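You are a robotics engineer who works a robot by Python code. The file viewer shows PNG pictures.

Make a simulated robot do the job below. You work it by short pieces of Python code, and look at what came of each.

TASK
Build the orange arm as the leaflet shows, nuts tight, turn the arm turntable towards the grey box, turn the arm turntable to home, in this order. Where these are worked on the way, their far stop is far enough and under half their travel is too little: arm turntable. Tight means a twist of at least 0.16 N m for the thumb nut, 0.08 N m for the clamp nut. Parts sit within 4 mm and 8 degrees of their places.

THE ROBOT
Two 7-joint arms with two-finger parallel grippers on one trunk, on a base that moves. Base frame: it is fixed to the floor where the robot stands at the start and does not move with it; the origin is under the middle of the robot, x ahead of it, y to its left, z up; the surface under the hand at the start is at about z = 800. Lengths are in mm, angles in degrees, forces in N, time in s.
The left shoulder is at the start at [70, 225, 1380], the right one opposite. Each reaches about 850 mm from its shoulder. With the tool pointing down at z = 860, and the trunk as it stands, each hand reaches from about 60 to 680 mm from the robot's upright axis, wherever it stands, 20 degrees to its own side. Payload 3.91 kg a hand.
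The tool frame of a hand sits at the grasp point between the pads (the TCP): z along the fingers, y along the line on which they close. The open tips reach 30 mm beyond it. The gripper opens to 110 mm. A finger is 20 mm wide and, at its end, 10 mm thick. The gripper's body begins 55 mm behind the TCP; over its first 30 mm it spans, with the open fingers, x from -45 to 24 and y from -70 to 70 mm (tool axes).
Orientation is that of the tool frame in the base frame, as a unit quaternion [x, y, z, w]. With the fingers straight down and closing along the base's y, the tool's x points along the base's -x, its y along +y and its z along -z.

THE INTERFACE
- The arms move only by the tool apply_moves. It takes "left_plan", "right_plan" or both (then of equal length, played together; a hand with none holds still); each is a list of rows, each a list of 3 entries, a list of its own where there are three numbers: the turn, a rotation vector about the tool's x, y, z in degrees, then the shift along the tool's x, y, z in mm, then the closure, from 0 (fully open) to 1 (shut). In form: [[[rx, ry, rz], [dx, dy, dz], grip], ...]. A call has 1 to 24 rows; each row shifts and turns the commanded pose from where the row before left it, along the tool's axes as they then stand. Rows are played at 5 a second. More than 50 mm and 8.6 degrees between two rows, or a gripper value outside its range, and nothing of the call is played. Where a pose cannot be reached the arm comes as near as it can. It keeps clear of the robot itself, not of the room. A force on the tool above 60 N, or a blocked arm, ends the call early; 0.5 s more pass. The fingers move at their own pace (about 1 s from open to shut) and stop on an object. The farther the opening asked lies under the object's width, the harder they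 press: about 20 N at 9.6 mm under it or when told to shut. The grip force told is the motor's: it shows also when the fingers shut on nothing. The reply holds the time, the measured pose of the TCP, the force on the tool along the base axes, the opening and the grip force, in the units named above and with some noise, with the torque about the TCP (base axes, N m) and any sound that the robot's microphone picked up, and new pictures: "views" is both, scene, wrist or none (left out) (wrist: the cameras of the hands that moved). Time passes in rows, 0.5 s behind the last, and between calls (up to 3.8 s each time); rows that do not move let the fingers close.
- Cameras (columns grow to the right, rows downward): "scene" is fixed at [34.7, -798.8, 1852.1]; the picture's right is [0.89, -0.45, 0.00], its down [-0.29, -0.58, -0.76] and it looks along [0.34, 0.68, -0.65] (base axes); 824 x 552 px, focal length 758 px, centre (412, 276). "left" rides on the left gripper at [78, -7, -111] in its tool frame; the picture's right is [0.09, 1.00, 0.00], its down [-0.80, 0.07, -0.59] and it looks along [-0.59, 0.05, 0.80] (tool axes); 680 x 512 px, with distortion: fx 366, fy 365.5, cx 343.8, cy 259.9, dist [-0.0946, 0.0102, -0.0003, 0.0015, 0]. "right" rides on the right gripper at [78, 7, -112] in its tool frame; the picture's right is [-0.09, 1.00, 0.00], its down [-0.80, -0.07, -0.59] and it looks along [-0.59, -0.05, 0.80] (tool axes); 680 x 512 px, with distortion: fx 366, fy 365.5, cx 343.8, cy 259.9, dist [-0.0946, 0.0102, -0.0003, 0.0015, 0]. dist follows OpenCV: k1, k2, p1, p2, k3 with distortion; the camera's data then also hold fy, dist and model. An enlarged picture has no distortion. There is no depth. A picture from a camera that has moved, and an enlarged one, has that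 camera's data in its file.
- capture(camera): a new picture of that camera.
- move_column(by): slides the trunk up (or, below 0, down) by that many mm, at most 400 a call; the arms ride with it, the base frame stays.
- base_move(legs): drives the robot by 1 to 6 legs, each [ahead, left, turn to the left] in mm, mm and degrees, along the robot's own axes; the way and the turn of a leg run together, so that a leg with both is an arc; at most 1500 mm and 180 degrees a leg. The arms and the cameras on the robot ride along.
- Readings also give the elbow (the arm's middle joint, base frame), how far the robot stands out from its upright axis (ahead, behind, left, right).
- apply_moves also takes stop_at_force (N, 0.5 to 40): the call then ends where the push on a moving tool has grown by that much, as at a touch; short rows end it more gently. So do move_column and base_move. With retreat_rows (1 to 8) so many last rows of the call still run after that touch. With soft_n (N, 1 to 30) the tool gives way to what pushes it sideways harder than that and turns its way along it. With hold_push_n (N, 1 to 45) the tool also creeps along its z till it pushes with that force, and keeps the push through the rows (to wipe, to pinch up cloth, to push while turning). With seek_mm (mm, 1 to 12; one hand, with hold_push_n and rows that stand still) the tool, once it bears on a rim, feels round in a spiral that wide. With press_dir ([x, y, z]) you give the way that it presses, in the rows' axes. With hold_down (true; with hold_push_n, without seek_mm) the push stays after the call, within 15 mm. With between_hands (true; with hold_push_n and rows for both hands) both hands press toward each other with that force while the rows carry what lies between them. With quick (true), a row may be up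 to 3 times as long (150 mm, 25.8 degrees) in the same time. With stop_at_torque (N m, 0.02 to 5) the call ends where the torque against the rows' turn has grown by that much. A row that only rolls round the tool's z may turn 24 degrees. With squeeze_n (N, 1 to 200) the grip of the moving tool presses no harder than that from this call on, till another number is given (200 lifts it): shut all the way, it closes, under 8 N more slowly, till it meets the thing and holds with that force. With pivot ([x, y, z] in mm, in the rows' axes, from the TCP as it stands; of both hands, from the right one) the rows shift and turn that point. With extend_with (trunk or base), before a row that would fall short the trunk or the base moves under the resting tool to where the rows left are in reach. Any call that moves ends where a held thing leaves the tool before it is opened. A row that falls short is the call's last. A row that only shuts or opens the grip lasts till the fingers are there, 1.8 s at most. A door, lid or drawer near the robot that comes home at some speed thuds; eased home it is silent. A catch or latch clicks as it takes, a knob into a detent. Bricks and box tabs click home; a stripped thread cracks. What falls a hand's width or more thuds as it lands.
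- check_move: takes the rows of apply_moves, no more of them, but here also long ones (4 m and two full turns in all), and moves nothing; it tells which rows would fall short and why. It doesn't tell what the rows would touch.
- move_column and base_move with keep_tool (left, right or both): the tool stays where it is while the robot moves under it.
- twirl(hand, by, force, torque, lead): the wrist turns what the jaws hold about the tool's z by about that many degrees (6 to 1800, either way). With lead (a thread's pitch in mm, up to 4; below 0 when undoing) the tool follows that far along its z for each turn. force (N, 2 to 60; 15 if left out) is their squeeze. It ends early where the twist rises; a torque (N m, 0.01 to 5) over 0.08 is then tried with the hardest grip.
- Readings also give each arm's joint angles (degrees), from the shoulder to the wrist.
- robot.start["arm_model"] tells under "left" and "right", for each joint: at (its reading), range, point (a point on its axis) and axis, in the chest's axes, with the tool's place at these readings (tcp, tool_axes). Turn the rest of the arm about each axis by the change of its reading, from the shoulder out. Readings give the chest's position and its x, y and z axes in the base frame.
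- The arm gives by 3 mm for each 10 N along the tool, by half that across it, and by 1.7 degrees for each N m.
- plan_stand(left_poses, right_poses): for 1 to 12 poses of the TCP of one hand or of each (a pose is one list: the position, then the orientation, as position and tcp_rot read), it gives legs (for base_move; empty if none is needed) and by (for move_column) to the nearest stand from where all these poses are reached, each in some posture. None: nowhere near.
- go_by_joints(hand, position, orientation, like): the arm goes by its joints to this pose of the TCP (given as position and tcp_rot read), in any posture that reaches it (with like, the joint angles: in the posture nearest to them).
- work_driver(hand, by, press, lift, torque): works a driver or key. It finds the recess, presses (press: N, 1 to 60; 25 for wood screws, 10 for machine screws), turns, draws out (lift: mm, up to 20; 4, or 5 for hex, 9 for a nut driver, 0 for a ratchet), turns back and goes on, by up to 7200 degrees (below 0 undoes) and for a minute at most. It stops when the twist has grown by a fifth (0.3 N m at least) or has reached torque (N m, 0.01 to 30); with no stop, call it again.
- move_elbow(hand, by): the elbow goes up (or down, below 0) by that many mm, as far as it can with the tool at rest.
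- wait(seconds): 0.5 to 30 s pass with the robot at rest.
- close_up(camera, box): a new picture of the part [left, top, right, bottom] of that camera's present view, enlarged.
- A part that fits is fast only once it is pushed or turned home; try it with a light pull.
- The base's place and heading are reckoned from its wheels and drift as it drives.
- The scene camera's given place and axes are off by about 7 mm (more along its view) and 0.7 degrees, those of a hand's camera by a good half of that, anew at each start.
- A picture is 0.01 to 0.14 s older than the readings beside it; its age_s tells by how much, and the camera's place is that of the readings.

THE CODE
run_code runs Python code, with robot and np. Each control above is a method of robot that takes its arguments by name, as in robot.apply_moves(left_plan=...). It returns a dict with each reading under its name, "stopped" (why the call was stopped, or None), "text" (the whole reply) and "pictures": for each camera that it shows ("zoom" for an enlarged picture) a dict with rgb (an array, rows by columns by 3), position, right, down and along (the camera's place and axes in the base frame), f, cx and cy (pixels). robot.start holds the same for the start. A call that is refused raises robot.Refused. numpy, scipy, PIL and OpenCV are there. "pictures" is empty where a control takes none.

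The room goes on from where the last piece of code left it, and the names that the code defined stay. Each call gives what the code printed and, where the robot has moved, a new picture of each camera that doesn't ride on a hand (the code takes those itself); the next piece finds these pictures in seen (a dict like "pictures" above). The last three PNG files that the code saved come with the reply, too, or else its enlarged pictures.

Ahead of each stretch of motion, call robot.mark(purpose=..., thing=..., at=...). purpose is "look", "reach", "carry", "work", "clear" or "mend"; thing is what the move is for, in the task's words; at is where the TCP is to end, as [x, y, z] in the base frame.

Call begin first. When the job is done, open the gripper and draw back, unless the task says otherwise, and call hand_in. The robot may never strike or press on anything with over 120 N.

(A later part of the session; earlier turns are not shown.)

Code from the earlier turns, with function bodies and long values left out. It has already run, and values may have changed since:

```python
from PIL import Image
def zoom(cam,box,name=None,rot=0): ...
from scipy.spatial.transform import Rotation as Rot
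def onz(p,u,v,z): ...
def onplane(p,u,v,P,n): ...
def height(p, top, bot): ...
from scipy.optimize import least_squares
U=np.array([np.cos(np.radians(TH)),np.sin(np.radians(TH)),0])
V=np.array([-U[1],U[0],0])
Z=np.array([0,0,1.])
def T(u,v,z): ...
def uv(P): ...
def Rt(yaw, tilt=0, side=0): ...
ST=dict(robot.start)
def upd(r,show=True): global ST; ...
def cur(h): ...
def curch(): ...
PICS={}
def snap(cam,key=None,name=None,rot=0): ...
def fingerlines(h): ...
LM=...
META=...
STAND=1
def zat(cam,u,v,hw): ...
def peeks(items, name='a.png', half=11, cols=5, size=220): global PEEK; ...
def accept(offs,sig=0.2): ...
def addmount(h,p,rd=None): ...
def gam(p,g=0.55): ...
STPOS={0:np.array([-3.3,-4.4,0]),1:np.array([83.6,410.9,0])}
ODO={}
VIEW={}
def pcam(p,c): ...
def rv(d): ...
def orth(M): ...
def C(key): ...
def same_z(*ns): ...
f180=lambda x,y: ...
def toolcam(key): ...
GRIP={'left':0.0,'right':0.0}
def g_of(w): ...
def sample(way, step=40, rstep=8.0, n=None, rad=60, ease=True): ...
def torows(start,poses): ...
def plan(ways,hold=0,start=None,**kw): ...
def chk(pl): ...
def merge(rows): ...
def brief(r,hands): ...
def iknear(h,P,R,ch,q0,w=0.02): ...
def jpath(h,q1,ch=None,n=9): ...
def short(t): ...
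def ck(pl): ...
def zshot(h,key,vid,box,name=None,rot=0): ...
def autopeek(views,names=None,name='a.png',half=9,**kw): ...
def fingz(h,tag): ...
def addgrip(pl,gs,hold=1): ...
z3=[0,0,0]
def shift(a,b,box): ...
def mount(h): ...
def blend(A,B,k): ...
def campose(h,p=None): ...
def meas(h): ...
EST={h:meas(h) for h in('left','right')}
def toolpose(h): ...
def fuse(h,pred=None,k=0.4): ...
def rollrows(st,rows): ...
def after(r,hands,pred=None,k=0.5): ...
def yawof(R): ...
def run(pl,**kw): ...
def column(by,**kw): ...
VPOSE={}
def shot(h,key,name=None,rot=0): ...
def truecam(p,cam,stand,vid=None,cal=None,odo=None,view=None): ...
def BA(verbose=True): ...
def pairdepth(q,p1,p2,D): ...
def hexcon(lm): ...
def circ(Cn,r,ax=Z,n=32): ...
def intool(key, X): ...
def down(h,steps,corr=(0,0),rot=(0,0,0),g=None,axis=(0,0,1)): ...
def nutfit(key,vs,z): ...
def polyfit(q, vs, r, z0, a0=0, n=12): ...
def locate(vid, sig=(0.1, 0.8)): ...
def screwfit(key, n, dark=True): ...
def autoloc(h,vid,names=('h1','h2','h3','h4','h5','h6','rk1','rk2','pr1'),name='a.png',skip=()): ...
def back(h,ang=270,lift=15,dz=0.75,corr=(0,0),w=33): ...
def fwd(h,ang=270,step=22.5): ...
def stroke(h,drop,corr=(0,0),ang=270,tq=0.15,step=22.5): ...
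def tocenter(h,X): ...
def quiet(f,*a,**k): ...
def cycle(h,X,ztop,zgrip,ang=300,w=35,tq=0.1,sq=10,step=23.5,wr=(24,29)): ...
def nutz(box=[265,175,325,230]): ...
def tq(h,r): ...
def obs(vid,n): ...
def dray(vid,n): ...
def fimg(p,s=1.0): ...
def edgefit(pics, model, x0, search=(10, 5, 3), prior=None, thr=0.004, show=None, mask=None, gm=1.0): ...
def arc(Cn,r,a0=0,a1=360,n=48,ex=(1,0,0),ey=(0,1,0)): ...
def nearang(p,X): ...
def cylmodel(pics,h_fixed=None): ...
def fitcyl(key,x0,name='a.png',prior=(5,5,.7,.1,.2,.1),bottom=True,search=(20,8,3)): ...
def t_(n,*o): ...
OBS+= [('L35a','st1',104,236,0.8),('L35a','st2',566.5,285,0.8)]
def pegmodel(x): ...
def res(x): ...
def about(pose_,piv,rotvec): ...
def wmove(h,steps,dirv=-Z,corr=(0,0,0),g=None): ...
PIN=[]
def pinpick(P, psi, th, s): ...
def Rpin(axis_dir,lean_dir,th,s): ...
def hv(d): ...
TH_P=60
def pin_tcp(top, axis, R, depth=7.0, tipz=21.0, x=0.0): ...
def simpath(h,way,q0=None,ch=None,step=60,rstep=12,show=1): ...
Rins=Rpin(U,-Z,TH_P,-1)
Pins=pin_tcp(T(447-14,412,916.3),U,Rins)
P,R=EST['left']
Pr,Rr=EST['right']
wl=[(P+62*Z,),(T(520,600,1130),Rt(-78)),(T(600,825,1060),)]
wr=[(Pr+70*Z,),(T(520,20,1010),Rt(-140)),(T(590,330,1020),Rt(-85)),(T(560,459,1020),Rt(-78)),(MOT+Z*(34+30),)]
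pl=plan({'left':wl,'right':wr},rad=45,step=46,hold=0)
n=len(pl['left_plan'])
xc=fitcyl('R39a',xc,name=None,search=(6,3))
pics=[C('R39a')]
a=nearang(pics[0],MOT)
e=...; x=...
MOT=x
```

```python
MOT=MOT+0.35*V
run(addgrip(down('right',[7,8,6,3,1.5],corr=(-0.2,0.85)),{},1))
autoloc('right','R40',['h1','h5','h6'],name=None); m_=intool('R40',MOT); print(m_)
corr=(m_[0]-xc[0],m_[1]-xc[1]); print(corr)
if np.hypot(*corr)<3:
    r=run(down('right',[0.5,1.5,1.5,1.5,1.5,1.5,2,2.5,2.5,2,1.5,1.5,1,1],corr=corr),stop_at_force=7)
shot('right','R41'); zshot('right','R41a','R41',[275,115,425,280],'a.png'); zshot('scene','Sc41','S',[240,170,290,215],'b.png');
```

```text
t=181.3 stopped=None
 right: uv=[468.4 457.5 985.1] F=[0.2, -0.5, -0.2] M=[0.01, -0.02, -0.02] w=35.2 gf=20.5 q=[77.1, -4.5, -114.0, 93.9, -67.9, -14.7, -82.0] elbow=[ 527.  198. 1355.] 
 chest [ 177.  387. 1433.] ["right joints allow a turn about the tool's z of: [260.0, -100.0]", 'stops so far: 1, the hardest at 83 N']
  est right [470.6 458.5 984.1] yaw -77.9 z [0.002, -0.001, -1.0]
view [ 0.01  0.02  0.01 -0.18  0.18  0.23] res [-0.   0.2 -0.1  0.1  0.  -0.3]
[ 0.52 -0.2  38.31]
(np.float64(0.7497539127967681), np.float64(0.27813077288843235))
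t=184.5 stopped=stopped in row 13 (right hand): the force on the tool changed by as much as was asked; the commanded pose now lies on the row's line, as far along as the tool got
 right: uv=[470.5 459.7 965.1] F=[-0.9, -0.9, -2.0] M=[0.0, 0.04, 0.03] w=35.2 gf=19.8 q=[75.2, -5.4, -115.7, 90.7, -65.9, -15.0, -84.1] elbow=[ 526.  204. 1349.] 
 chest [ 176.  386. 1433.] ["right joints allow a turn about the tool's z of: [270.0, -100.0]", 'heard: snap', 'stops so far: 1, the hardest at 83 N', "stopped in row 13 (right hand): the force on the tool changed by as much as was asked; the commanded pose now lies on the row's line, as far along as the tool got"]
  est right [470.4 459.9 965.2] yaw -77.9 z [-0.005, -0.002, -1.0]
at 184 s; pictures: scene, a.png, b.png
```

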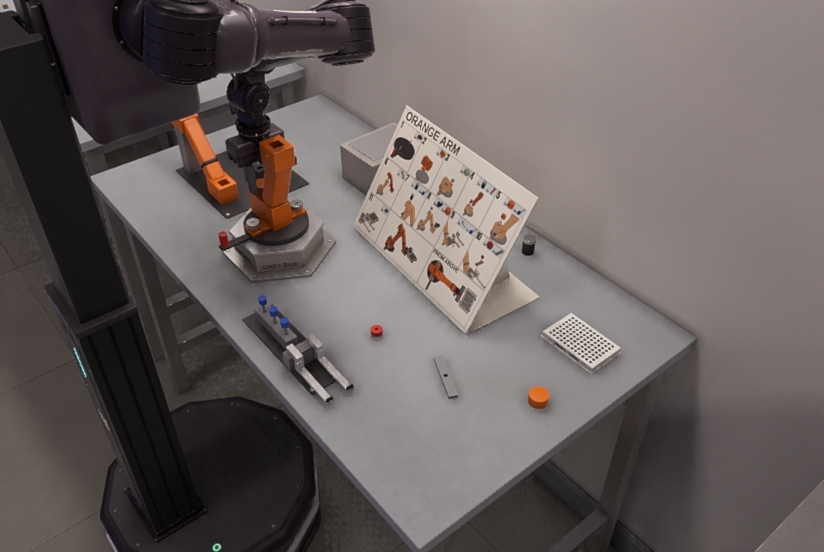

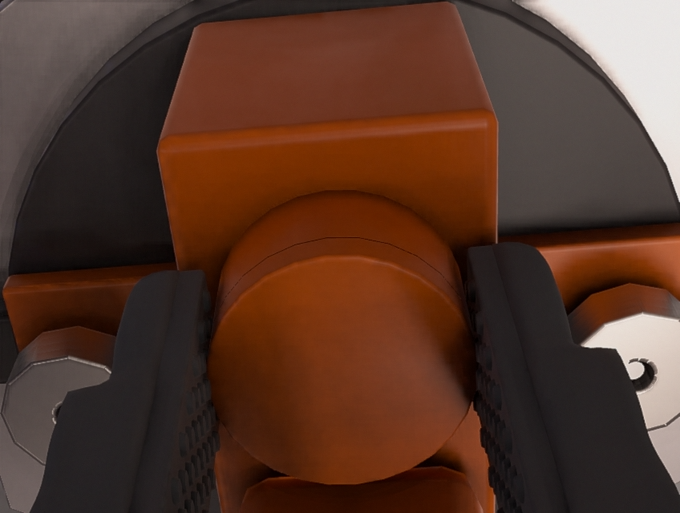

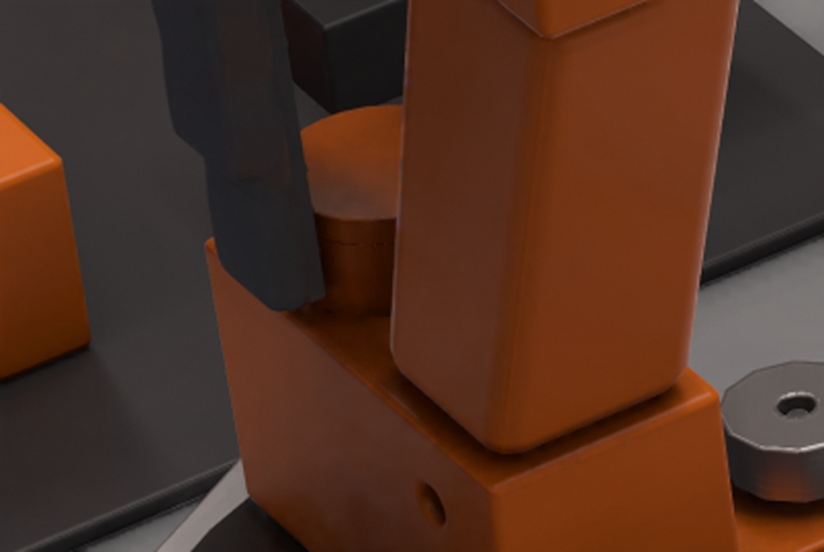

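```python
robot.mark(purpose='work',thing='cap',at=EST['right'][0].tolist())
r=run({'right_plan':[[z3,[0,0,-1.0],1.0],[z3,z3,1.0],[z3,z3,1.0],[z3,z3,1.0]]}); print(r.get('right_mean force'))
zoom('scene',[240,170,290,215],'b.png');
```

```text
t=185.3 stopped=None
 right: uv=[471.  459.6 965.3] F=[0.3, -1.9, -4.1] M=[0.03, 0.08, -0.01] w=35.2 gf=19.9 q=[75.3, -5.3, -115.7, 90.8, -65.9, -14.9, -84.1] elbow=[ 524.  203. 1348.] 
 chest [ 177.  386. 1433.] ["right joints allow a turn about the tool's z of: [260.0, -100.0]", 'stops so far: 1, the hardest at 83 N']
  est right [470.6 460.1 965.9] yaw -77.9 z [-0.005, -0.002, -1.0]
[-0.5, -1.17, -3.91]
at 185 s; pictures: scene, b.png
```

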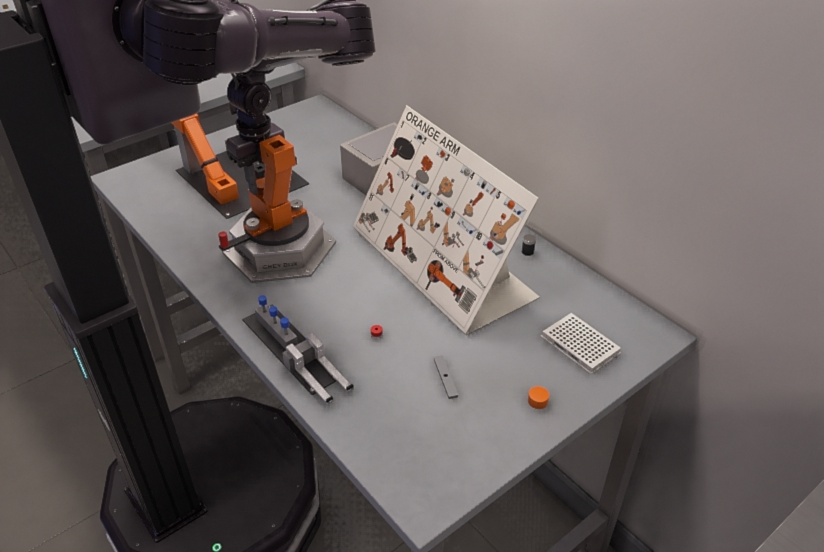

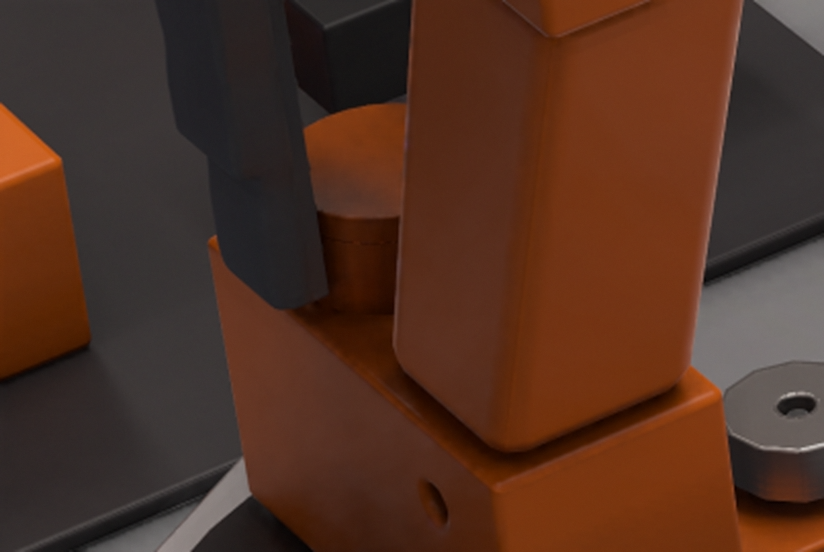

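```python
robot.mark(purpose='clear',thing='cap',at=T(340,470,1000).tolist())
run({'right_plan':[[z3,[0,0,0.8],g_of(46)],[z3,z3,g_of(46)],[z3,[3,0,-14],g_of(46)],[z3,[8,0,-22],g_of(46)]]})
zoom('scene',[240,170,290,215],'b.png')
autoloc('right','R42',['h1','h5','h6'],name=None)
def drive(legs,**kw):
    global STAND
    r=robot.base_move(legs=legs,**kw); upd(r,False)
    old=STAND; STAND=max(STPOS)+1; STPOS[STAND]=np.r_[r['robot x, y, heading'][:2],0]; ODO[old]=np.zeros(3)
    for h in('left','right'): addmount(h,snap(h)); EST[h]=meas(h)
    brief(r,['left','right']); print(r['robot x, y, heading'],uv(STPOS[STAND])); return r
robot.mark(purpose='reach',thing='pin',at=T(306,237,869).tolist())
drive([[-130,0,0]])
autoloc('right','R43',name='c.png'); snap('right',name='a.png'); autoloc('left','L43',name=None);
```

```text
t=187.9 stopped=None
 right: uv=[ 468.9  471.8 1005.1] F=[-0.9, 0.4, -0.3] M=[0.0, 0.02, 0.0] w=46.2 gf=0.0 q=[78.5, -6.0, -111.5, 94.2, -70.3, -13.0, -80.3] elbow=[ 526.  203. 1369.] 
 chest [ 176.  387. 1433.] ["right joints allow a turn about the tool's z of: [260.0, -100.0]", 'stops so far: 1, the hardest at 83 N']
  est right [ 469.1  471.7 1004.2] yaw -77.9 z [-0.002, 0.002, -1.0]
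view [ 0.03  0.02  0.06 -0.15  0.43  0.05] res [ 0.1  0.4 -0.  -0.2 -0.1 -0.2]
t=189.8 stopped=None
 left: uv=[ 471.   821.3 1059.2] F=[0.5, -0.5, -0.8] M=[0.0, -0.01, 0.02] w=63.9 gf=0.0 q=[102.0, 73.9, -125.3, 95.0, -65.6, 1.5, 20.6] elbow=[ 215.  890. 1439.]
 right: uv=[ 338.6  471.6 1005.1] F=[0.2, -0.3, 0.4] M=[-0.02, 0.02, -0.01] w=46.2 gf=0.1 q=[78.6, -6.4, -111.5, 93.8, -70.6, -12.9, -80.1] elbow=[ 401.  207. 1365.] 
 chest [  45.  387. 1431.] ['stops so far: 1, the hardest at 83 N']
[-36.6, 381.9, 11.3] [ 43.6  381.16   0.  ]
view [ 0.09  0.06  0.12 -0.74  1.02 -0.39] res [-0.7 -0.4  0.1  0.3  0.7 -0.2]
view [-0.04  0.16  0.06 -1.44  0.65  0.75] res [-0.4  0.8 -0.1 -0.7]
at 190 s; pictures: scene, b.png, c.png, a.png
```

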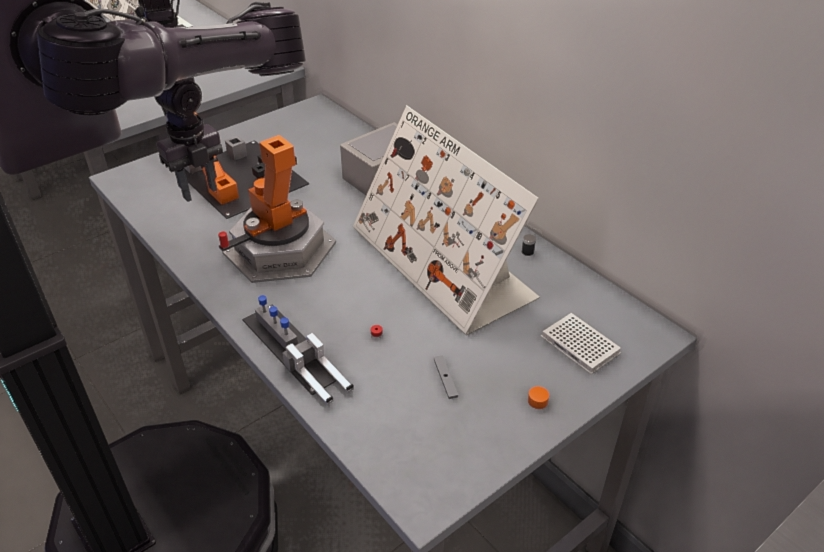

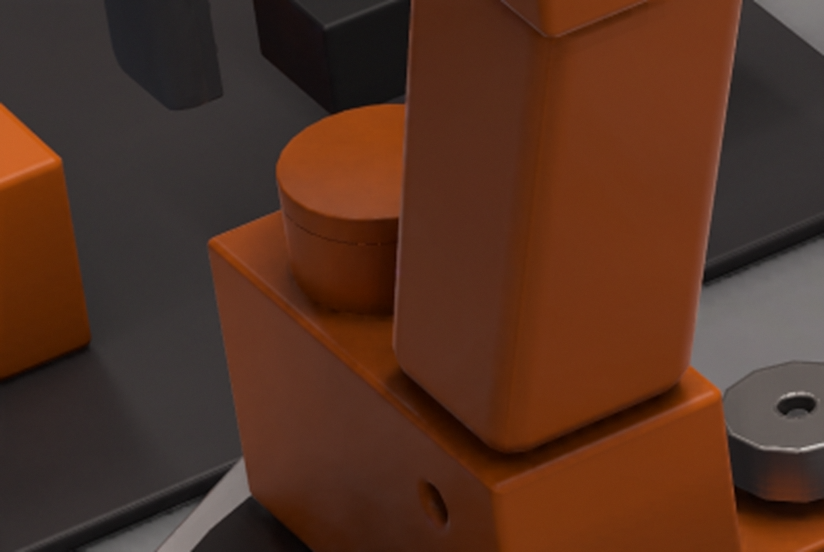

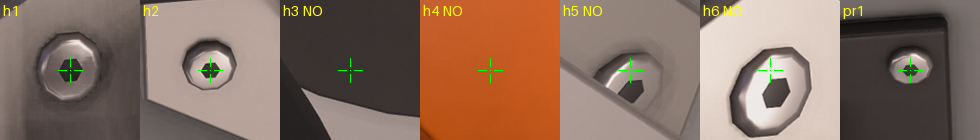

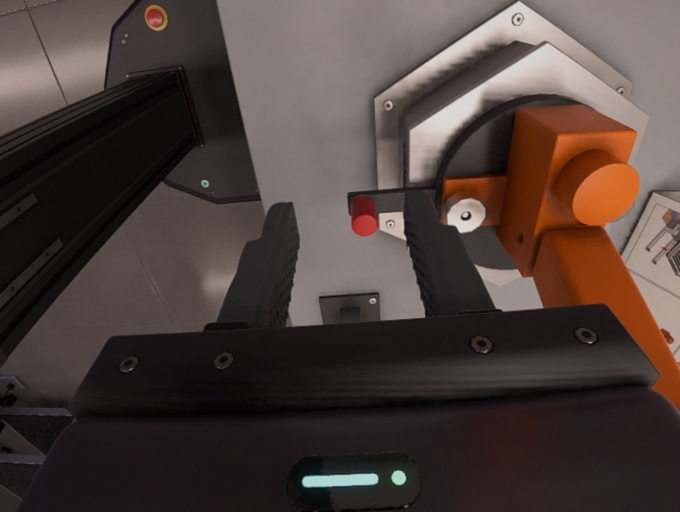

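```python
ODO.pop(1,None); WC=np.zeros(3)
def toW(P,R,wc=None):
    wc=WC if wc is None else wc; Q=Rot.from_euler('z',wc[2],degrees=True); c=STPOS[STAND]; return Q.apply(P-c)+c+[wc[0],wc[1],0],Q*R
def fromW(P,R):
    Q=Rot.from_euler('z',-WC[2],degrees=True); c=STPOS[STAND]; return Q.apply(P-c-[WC[0],WC[1],0])+c,Q*R
def meas(h): return toW(*blend(cur(h),campose(h),0.5))
def redrift(vids):
    global WC
    base={v:fromW(VPOSE[v][0],Rot.from_matrix(VPOSE[v][1])) for v in vids}; e0={h:fromW(*EST[h]) for h in EST}
    obs=[o for o in OBS if META[o[0]][2] in vids]; w0=WC.copy()
    def res(x):
        r=[(x[:3]-w0)/[6,6,.5]]
        for i,v in enumerate(vids):
            P,R=toW(*base[v],x[:3]); VPOSE[v]=(P,R.as_matrix()); VIEW[v]=x[3+6*i:9+6*i]; r.append(VIEW[v]/([.07]*3+[.5]*3))
        for k,n,u,v_,s in obs:
            cam,st,vid=META[k]; o,R=truecam(PICS[k],cam,st,vid); r.append((pcam(PICS[k],((LM[n]-o)@R)[None])[0]-(u,v_))/s)
        return np.concatenate(r)
    s=least_squares(res,np.r_[WC,np.zeros(6*len(vids))],loss='soft_l1',f_scale=2); res(s.x); WC=s.x[:3].copy()
    for h in EST: EST[h]=toW(*e0[h])
    print('drift',WC,'cost',round(2*s.cost,1),len(obs),[VIEW[v].round(2).tolist() for v in vids])
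def drive(legs,**kw):
    global STAND,WC
    r=robot.base_move(legs=legs,**kw); upd(r,False); c=np.r_[r['robot x, y, heading'][:2],0]; cw,_=toW(c,Rot.identity())
    STAND=max(STPOS)+1; STPOS[STAND]=c; WC=np.r_[(cw-c)[:2],WC[2]]
    for h in('left','right'): addmount(h,snap(h)); EST[h]=meas(h)
    brief(r,['left','right']); print(r['robot x, y, heading'],uv(STPOS[STAND])); return r
redrift(['R43','L43'])
zshot('right','R43a','R43',[490,200,570,280])
Rins=Rpin(U,-Z,TH_P,-1); Pins=pin_tcp(T(447-14,412,916.3),U,Rins)
for lean in(0,25,50):
    Rp=Rpin(-Z,hv(lean),TH_P,-1); Pp=pin_tcp(PIN[0][:3],-Z,Rp); print('lean',lean,uv(Pp),yawof(Rp))
    w1=[(T(300,340,985),Rt(-110,15)),(Pp-Rp.apply([0,0,50])+15*Z,Rp),(Pp,)]
    w2=[(Pp+45*Z,),(T(320,300,960),Rt(-80,25)),(Pins-60*U,Rins),(Pins,)]
    w3=[(Pp+45*Z,),(T(320,300,960),Rt(120,25)),(Pins-60*U,Rins),(Pins,)]
    ck(plan({'right':w1},rad=30)); ck(plan({'right':w1+w2},rad=30)); ck(plan({'right':w1+w3},rad=30))
```

```text
drift [-0.87  0.17  0.16] cost 5.7 5 [[0.07, -0.01, 0.02, 0.16, 0.28, -0.32], [-0.08, 0.01, -0.03, -0.16, -0.27, 0.5]]
lean 0 [306.15 236.81 868.65] -168.0
16 every row is in reach
44 every row is in reach
44 right hand would fall short: row 14, 15, 16, 17, 18, 19, 20, 21, 22, 23, 24 (row 14: the arm would meet the robot's body; short by 9.0 mm and 9.0 degrees; another posture of the arm reaches the last pose
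lean 25 [307.85 229.12 868.65] -143.0
14 every row is in reach
39 every row is in reach
44 right hand would fall short: row 14, 15, 16, 17, 18, 19, 20, 21, 22, 23, 24 (row 14: the arm would meet the robot's body; short by 4.0 mm and 6.0 degrees; another posture of the arm reaches the last pose
lean 50 [312.64 222.88 868.65] -118.00000000000001
13 every row is in reach
35 every row is in reach
46 right hand would fall short: row 15, 16, 17, 18, 19, 20, 21, 22, 23, 24 (row 15: joint 5, 7 at its end ; short by 11.0 mm and 14.0 degrees; another posture of the arm reaches the last pose
at 190 s; pictures: scene, 910_zoom.png
```

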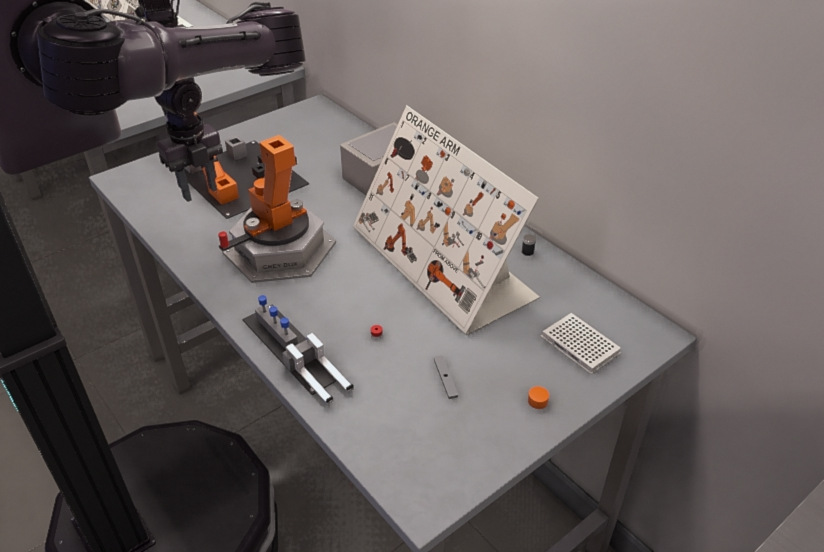

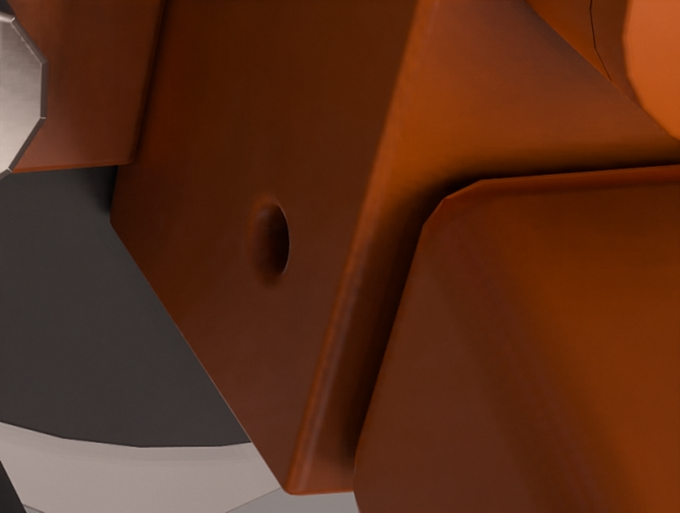

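```python
snap('left',name='a.png'); zshot('left','L43a','L43',[250,30,440,290],'b.png'); zshot('scene','Sf43','S',[165,110,255,215],'c.png');
```

```text
at 190 s; pictures: a.png, b.png, c.png
```

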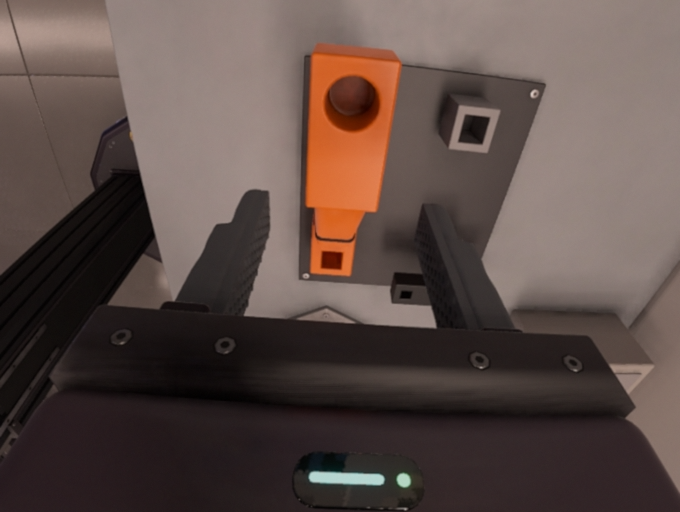

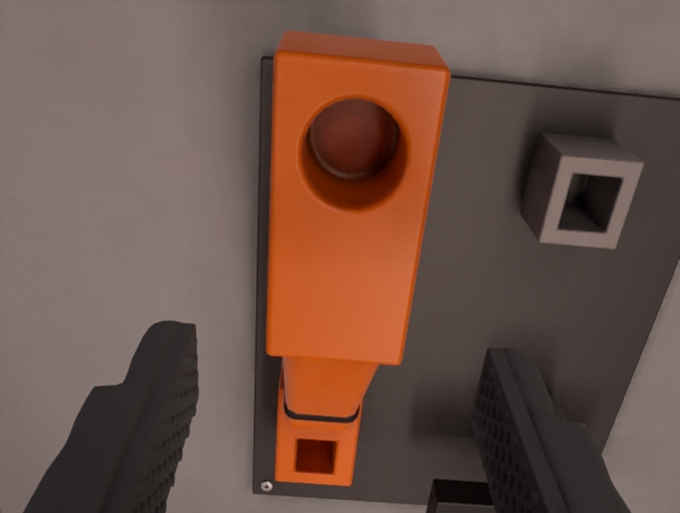

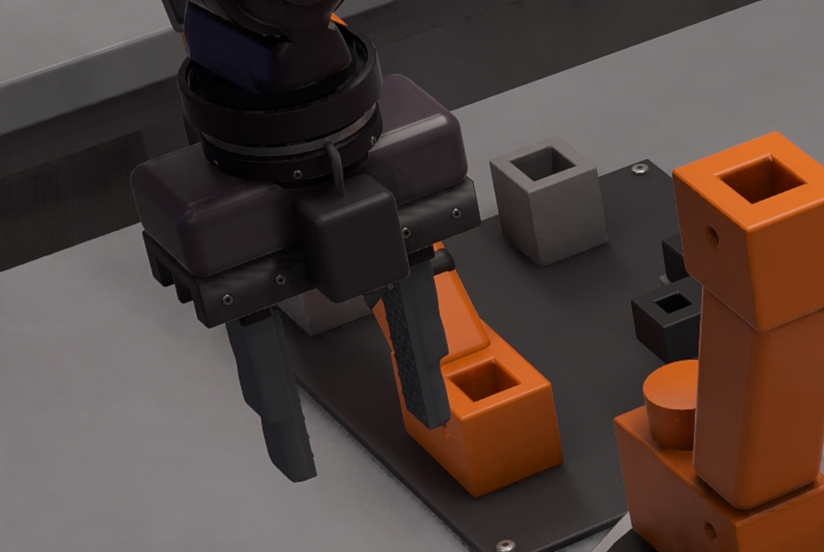

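```python
L=C('L43a'); A,B2=C('L1a'),C('L2b')
fa=[t_('-u+v',(L,274,52),(A,*f180(46,480)),(B2,36,367)),t_('+u+v',(L,450,68),(A,*f180(58,320)),(B2,72,266)),t_('+u-v',(L,402,365),(A,*f180(320,345)),(B2,343,348))]
print(uv(onz(L,266,355,964)),'bottom rear',height(L,(285,31),fa[0]), 'hole',uv(onz(L,354,152,965.7)))
s=C('Sf43'); t_('end sock',(L,315,456),(s,482,380)); t_('end -u-v',(L,276,481),(s,467,420)); t_('end +u-v',(L,351,486),(s,552,382)); print('end bottom',uv(onz(s,476,497,805)),'pin hole',uv(onplane(s,445,431,T(447.5,0,0),U)))
print('rack column',uv(onz(s,306,336,805)),uv(onz(C('Srack2'),275,388,805)),uv(onz(C('Srack2'),236,352,805)))
def pinpose(i,lean=30):
    Rp=Rpin(-Z,hv(lean),TH_P,-1); return pin_tcp(PIN[i][:3],-Z,Rp,7,22.5,-5.5),Rp
Pp,Rp=pinpose(2)
wr=[(T(300,320,985),Rt(-110,15),g_of(34)),(Pp-Rp.apply([0,0,70])+25*Z,Rp,g_of(30)),(Pp-Rp.apply([0,0,32]),)]
wl=[(T(470.7,806,1010),Rt(-78)),(T(470.7,806,960),)]
pl=plan({'left':wl,'right':wr},rad=30,hold=1)
if ck(pl):
    robot.mark(purpose='reach',thing='pin (right hand), forearm (left hand)',at=Pp.tolist())
    run(pl); autoloc('right','R44',name='c.png'); snap('right',name='a.png'); shot('left','L44','b.png')
```

```text
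-u+v [448.3 879.1 966.2] [0.5, 0.4, 0.3]
+u+v [493.1 879.4 966.4] [0.2, 0.3, 0.2]
+u-v [493.4 790.4 964.2] [0.4, 0.5, 0.4]
[447.86 790.12 964.  ] bottom rear [255.35 953.22 921.79] hole [470.64 856.69 965.7 ]
end sock [470.  663.  849.5] [0.0, 0.0]
end -u-v [449.1 640.8 848.2] [1.0, 1.0]
end +u-v [493.3 642.  849.2] [0.3, 0.3]
end bottom [448.85 644.63 805.  ] pin hole [447.5  661.52 832.47]
rack column [450.34 814.01 805.  ] [452.19 815.44 805.  ] [452.2  870.13 805.  ]
15 every row is in reach
t=193.6 stopped=None
 left: uv=[473.  804.5 958.9] F=[1.0, 0.3, 0.2] M=[-0.01, -0.02, -0.01] w=63.9 gf=0.1 q=[84.2, 64.2, -124.1, 85.4, -50.7, 0.6, 22.4] elbow=[ 257.  870. 1410.]
 right: uv=[287.9 133.5 889.6] F=[0.4, 0.2, 0.5] M=[-0.04, -0.04, 0.02] w=29.8 gf=0.0 q=[18.0, 61.2, -118.8, 93.3, 62.7, 0.9, -126.6] elbow=[ 146.  -95. 1275.] 
 chest [  46.  385. 1432.] ["left joints allow a turn about the tool's z of: [200.0, -160.0]", "right joints allow a turn about the tool's z of: [310.0, -50.0]", 'stops so far: 1, the hardest at 83 N']
  est left [471.1 806.1 959.6] yaw -78.0 z [-0.003, -0.002, -1.0]
  est right [286.7 134.9 890. ] yaw -138.0 z [0.643, 0.579, -0.501]
view [ 0.04 -0.02 -0.11  1.09 -0.45  0.15] res [-0.2 -0.3  0.4 -0.2  0.1  0.3]
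at 194 s; pictures: scene, c.png, a.png, b.png
```

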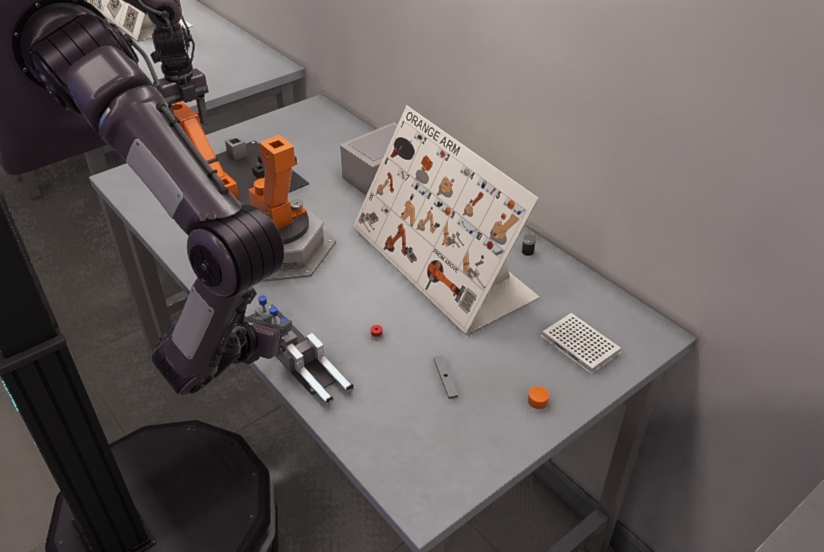

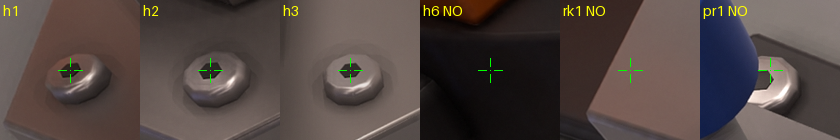

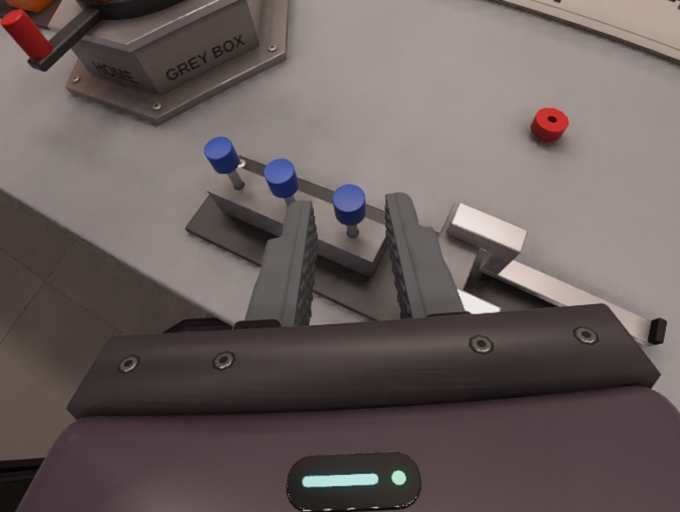

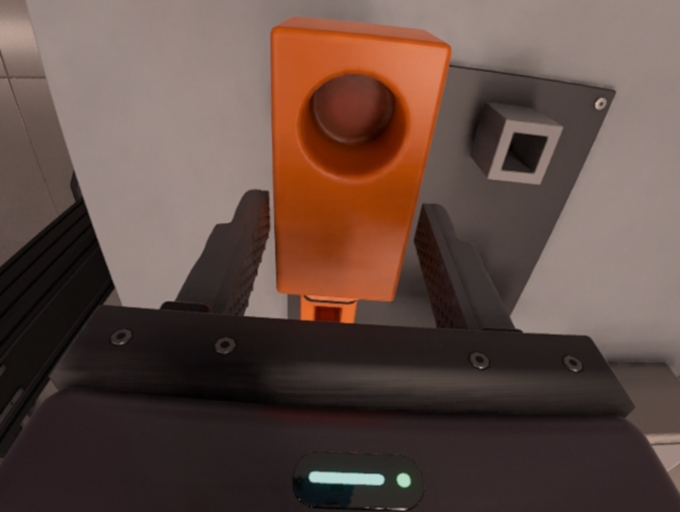

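```python
zshot('right','R44a','R44',[300,170,400,250]); zshot('right','R44f','R44',[430,190,680,350],'c.png')
pics=[C('R44a')]; x,e,nn=edgefit(pics,cylmodel(pics),PIN[2],prior=[3,3,.1,.1,.1,.1],search=(15,6,3),show='a.png'); print(uv(x[:3]),uv(PIN[2][:3]),e)
hd=intool('R44',x[:3]-7*Z); print('head in tool',hd)
d=hd-[-5.5,0,22.5]
zshot('left','L44a','L44',[255,10,465,310]); q=toolcam('L44a')
print([onz(q,*p,-6).round(1) for p in [(0,0)]])
cl=intool('L44',np.mean(fa[:2],0)); print(cl)
pl={'right_plan':[[z3,[d[0],d[1],d[2]*.35],g_of(28)],[z3,[0,0,d[2]*.4],g_of(28)],[z3,[0,0,d[2]*.25],g_of(28)],[z3,z3,g_of(28)]]}
run(pl)
shot('right','R45'); zshot('right','R45a','R45',[290,170,410,290],'b.png');
```

```text
[324.07 155.99 865.23] [324.18 156.57 865.23] 0.29
head in tool [-6.58 -0.76 52.61]
[array([ 74.7, -51.4,  -6. ])]
[73.13 -0.42 -6.76]
t=195.1 stopped=None
 right: uv=[310.  147.4 872.8] F=[0.3, 0.1, -0.1] M=[0.03, 0.01, 0.02] w=27.8 gf=0.1 q=[18.7, 57.4, -116.8, 89.3, 60.0, -0.6, -124.8] elbow=[ 156.  -83. 1264.] 
 chest [  46.  385. 1432.] ["right joints allow a turn about the tool's z of: [310.0, -50.0]", 'stops so far: 1, the hardest at 83 N']
  est right [308.8 148.4 873.6] yaw -138.0 z [0.643, 0.579, -0.502]
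at 195 s; pictures: scene, c.png, a.png, b.png
```

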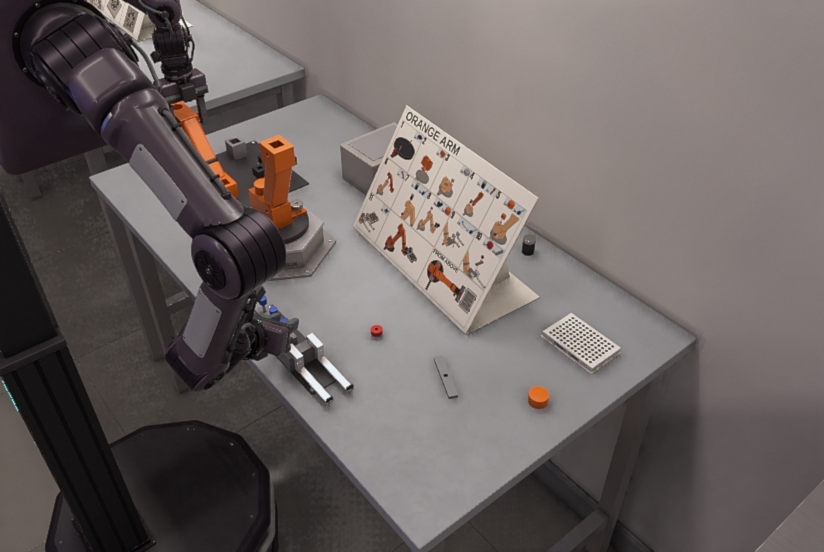

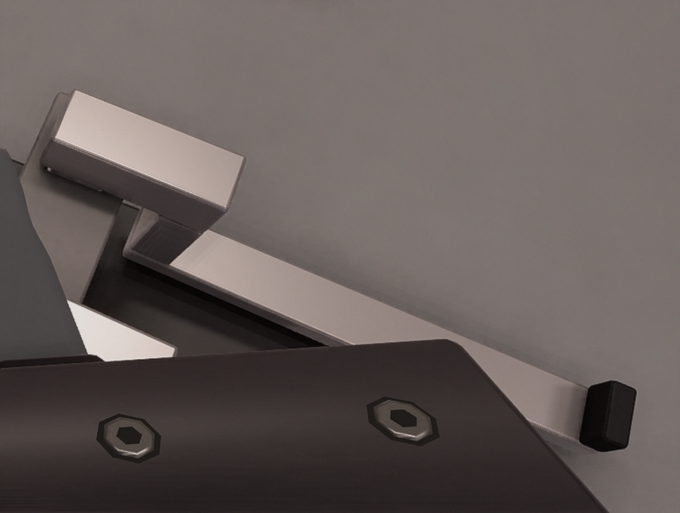

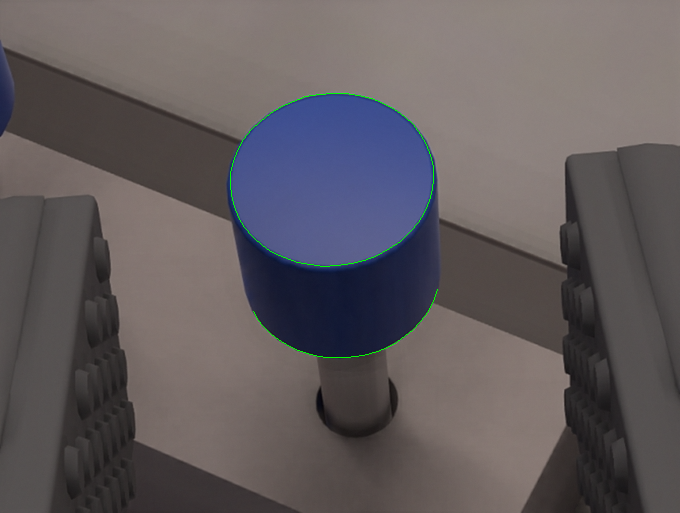

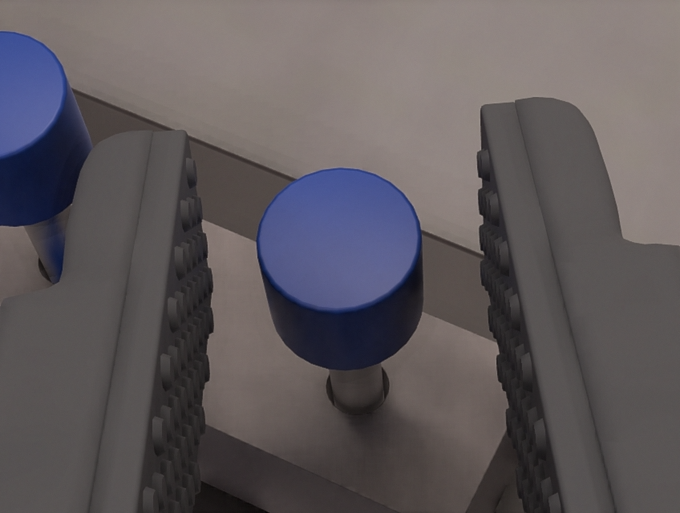

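```python
AX0=np.array([-np.sin(np.radians(TH_P)),0,np.cos(np.radians(TH_P))])
def pinaxis(x): return Rot.from_rotvec([0,x[3],0],degrees=True).apply(Rot.from_rotvec(np.cross(AX0,[0,1,0])*x[4],degrees=True).apply(AX0))
def pinmodel(q,s0=18,s1=30,tip=None):
    def m(x):
        c=np.array(x[:3]); a=pinaxis(x); d=q['position']-c; e1=d-a*(d@a); e1/=np.linalg.norm(e1); e2=np.cross(a,e1)
        L=[arc(c,7.9,0,360,40,e1,e2),arc(c+13.6*a,7.75,-65,65,20,e1,e2)]
        for s in(1,-1):
            if s1>s0: L.append(np.linspace(c+s0*a+s*3*e2,c+s1*a+s*3*e2,16))
        return L
    return m
def fitpin(key,x0,name='a.png',prior=(2,2,2,2,2),search=(10,5,3),**kw):
    q=toolcam(key); x,e,nn=edgefit([q],pinmodel(q,**kw),x0,prior=prior,search=search,show=name); print('pin rear',x[:3],'head mid',x[:3]+7*pinaxis(x),'angles',x[3:],e,nn); return x
xp=fitpin('R45a',np.r_[np.array([-5.5,0,22.5])-7*AX0,0,0],s0=25,s1=33,prior=(2,2,.7,.3,.3))
hm=xp[:3]+7*pinaxis(xp); d=hm-[-5.5,0,22.5]; d[2]=0; d[0]=np.clip(d[0],-1,1)
robot.mark(purpose='reach',thing='pin (right hand), forearm (left hand)',at=Pp.tolist())
run({'right_plan':[[z3,d.tolist(),g_of(28)],[z3,z3,g_of(28)],[z3,z3,1.0]],'left_plan':[[z3,[0,-0.4,0],GRIP['left']],[z3,z3,GRIP['left']],[z3,z3,1.0]]})
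shot('right','R46'); zshot('right','R46a','R46',[290,170,410,290]); xp=fitpin('R46a',xp,name='b.png',s0=25,s1=33)
shot('left','L46'); zshot('left','L46a','L46',[255,10,465,330],'c.png');
```

```text
pin rear [ 2.18 -0.68 18.49] head mid [-3.93 -0.65 21.9 ] angles [-0.82  0.21] 0.33 86
t=197.0 stopped=None
 right: uv=[308.1 147.1 874.1] F=[-0.8, 0.1, 0.5] M=[-0.02, 0.02, 0.01] w=15.1 gf=19.8 q=[18.8, 57.6, -116.8, 89.8, 59.8, -0.8, -125.0] elbow=[ 156.  -85. 1265.]
 left: uv=[473.  804.8 958.4] F=[-3.3, -1.8, 0.1] M=[0.04, 0.08, 0.02] w=45.6 gf=19.8 q=[84.0, 64.2, -124.0, 85.3, -50.7, 0.5, 22.4] elbow=[ 257.  870. 1410.] 
 chest [  45.  383. 1432.] ["left joints allow a turn about the tool's z of: [200.0, -160.0]", "right joints allow a turn about the tool's z of: [310.0, -50.0]", 'stops so far: 1, the hardest at 83 N']
  est right [308.8 148.9 874. ] yaw -138.0 z [0.642, 0.579, -0.503]
  est left [470.9 806.5 959.1] yaw -78.0 z [-0.004, -0.002, -1.0]
pin rear [ 0.9  -0.64 19.54] head mid [-5.25 -0.5  22.88] angles [-1.45  1.14] 0.43 92
at 197 s; pictures: scene, a.png, b.png, c.png
```

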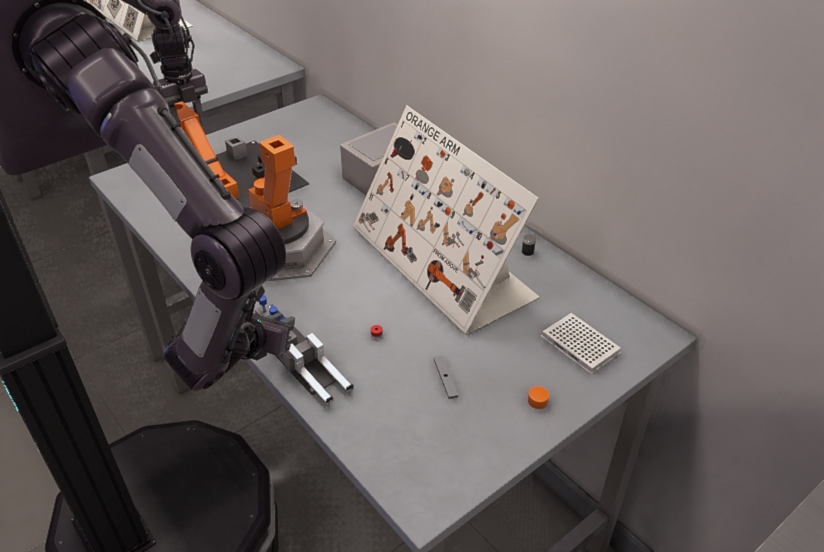

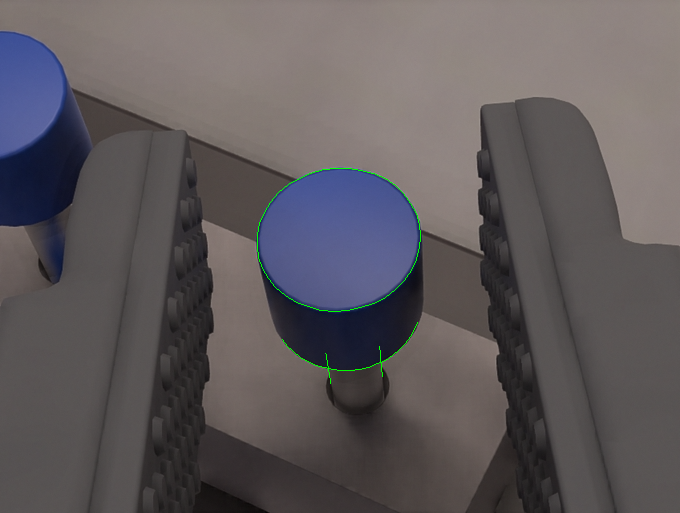

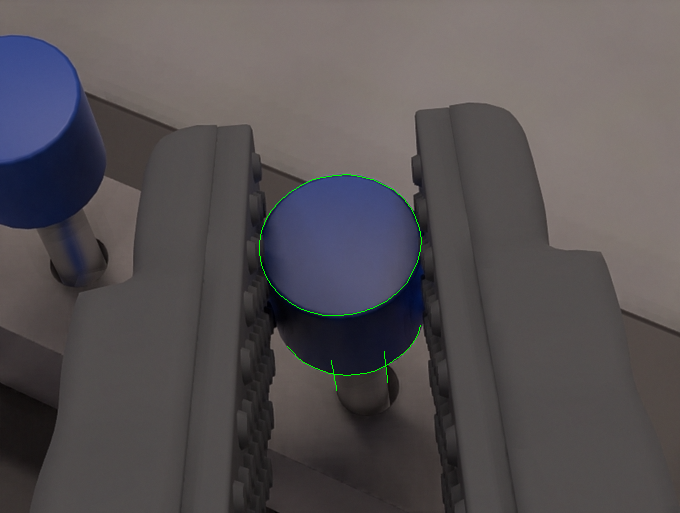

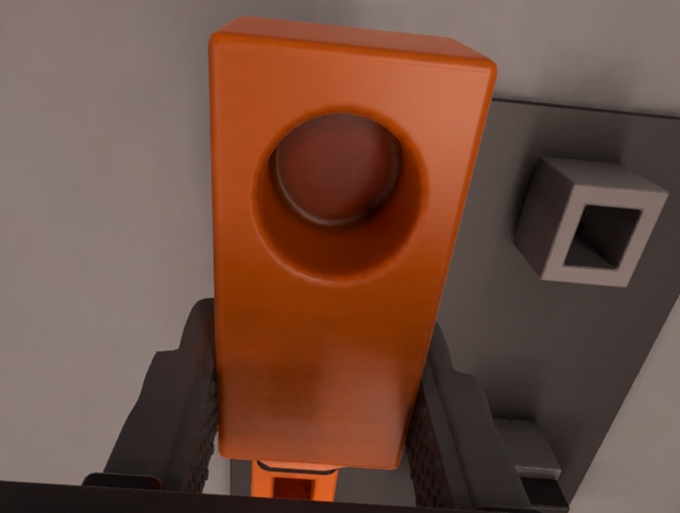

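```python
robot.mark(purpose='carry',thing='pin',at=pin_tcp(T(433,412,916.3),U,Rins,7,22.5,-5.5).tolist())
r=run(wmove('right',[3,5,8,8,6],dirv=Z),stop_at_force=10)
shot('right','R47'); zshot('right','R47a','R47',[290,170,410,320]); xp=fitpin('R47a',xp,name='a.png',s0=26,s1=52,prior=(1,1,1,3,3))
def pinpre(face,v,z,gap,L=46,xp_=None):
    xp_=xp if xp_ is None else xp_; a=pinaxis(xp_); Q=Rot.align_vectors([AX0],[a])[0]; R=Rins*Q
    return T(face-gap-L-14,v,z)-R.apply(xp_[:3]),R
Pq,Rq=pinpre(447,412,916.3,14)
w2=[(EST['right'][0]+30*Z,),(T(325,290,985),Rt(-75,22)),(Pq+T(-5,-15,25),Rq),(Pq,)]
pl=plan({'right':w2},rad=30,hold=1)
if not r['stopped'] and ck(pl):
    run(pl); autoloc('right','R48',name=None); snap('right',name='b.png'); zshot('scene','Sp48','S',[200,175,300,250],'c.png')
```

```text
t=198.7 stopped=None
 right: uv=[309.  146.8 902.5] F=[0.0, 0.7, 0.0] M=[0.06, 0.0, -0.02] w=15.1 gf=20.4 q=[20.8, 62.7, -117.3, 97.8, 58.6, -1.2, -128.3] elbow=[ 153. -100. 1284.] 
 chest [  45.  383. 1432.] ["right joints allow a turn about the tool's z of: [310.0, -50.0]", 'stops so far: 1, the hardest at 83 N']
  est right [309.1 148.6 903.5] yaw -138.0 z [0.642, 0.578, -0.504]
pin rear [ 0.84 -0.62 19.63] head mid [-5.3  -0.49 22.99] angles [-1.36  1.03] 0.37 93
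25 every row is in reach
t=204.4 stopped=None
 right: uv=[363.3 412.8 936.1] F=[-0.7, -0.3, -0.2] M=[-0.04, 0.01, -0.01] w=15.1 gf=20.2 q=[70.3, -6.6, -127.5, 96.0, -66.7, -50.9, -160.8] elbow=[ 385.  205. 1321.] 
 chest [  46.  386. 1433.] ["right joints allow a turn about the tool's z of: [360.0, -20.0]", 'stops so far: 1, the hardest at 83 N']
  est right [363.7 413.2 934.6] yaw 11.0 z [0.473, 0.091, -0.876]
view [ 0.01 -0.02  0.02 -0.4   0.36 -0.08] res [-0.1 -0.2  0.1 -0.2  0.   0.3  0.1  0.1 -0.1  0.1]
at 204 s; pictures: scene, a.png, b.png, c.png
```

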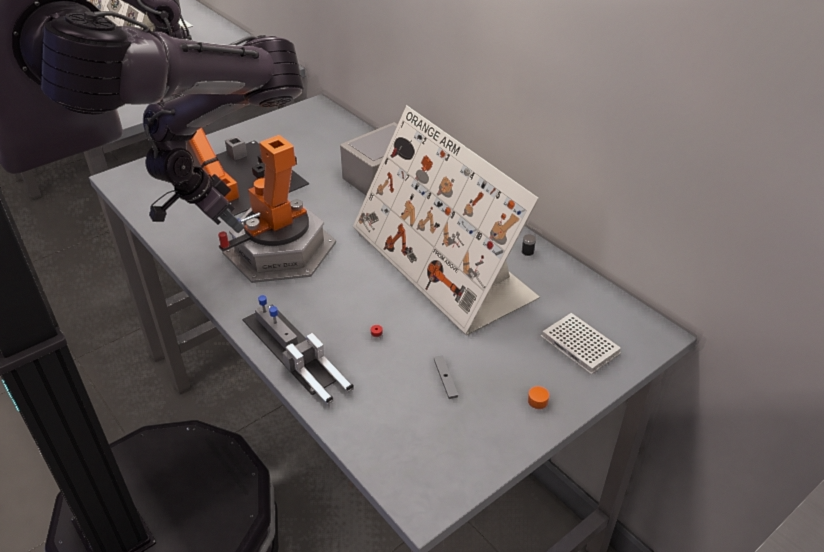

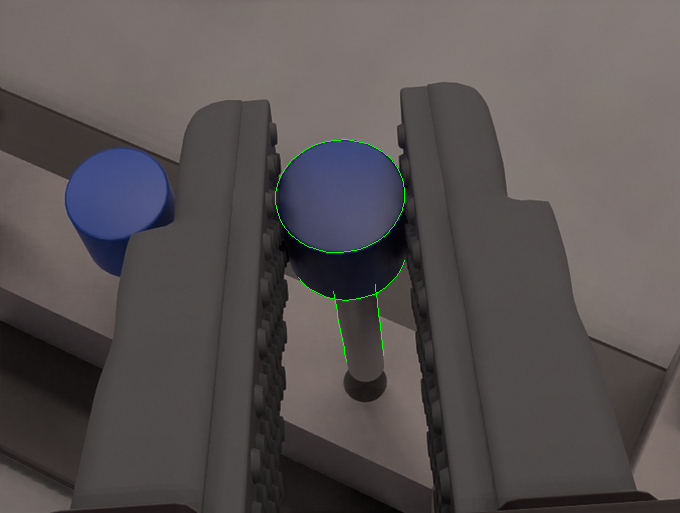

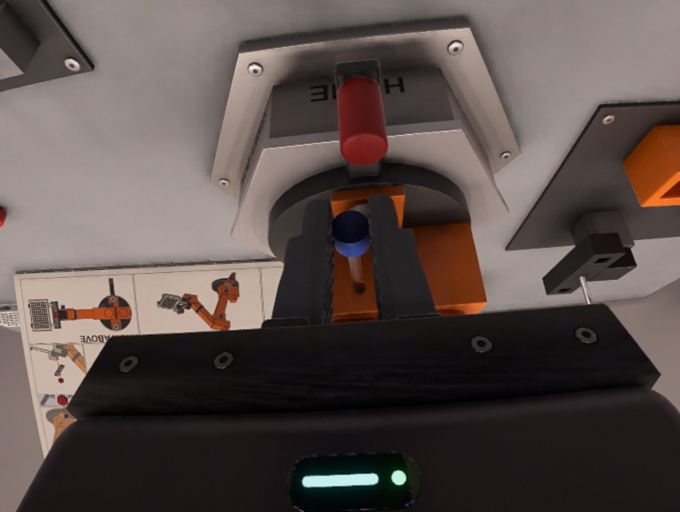

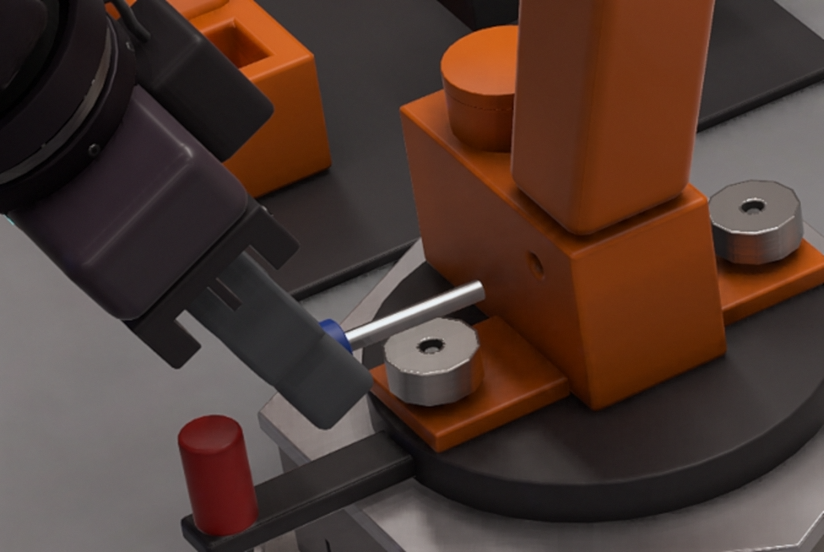

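```python
zshot('right','R48a','R48',[310,240,400,310]); zshot('scene','Sp48b','S',[235,198,275,228],'b.png'); zshot('right','R48b','R48',[290,170,410,320])
xp=fitpin('R48b',xp,name='c.png',s0=26,s1=52,prior=(1,1,1,3,3))
Image.fromarray(gam(PICS['R48a'],.6)['rgb']).save('a.png')
```

```text
pin rear [ 1.   -0.53 19.41] head mid [-5.14 -0.46 22.78] angles [-1.21  0.58] 0.24 92
at 204 s; pictures: b.png, c.png, a.png
```

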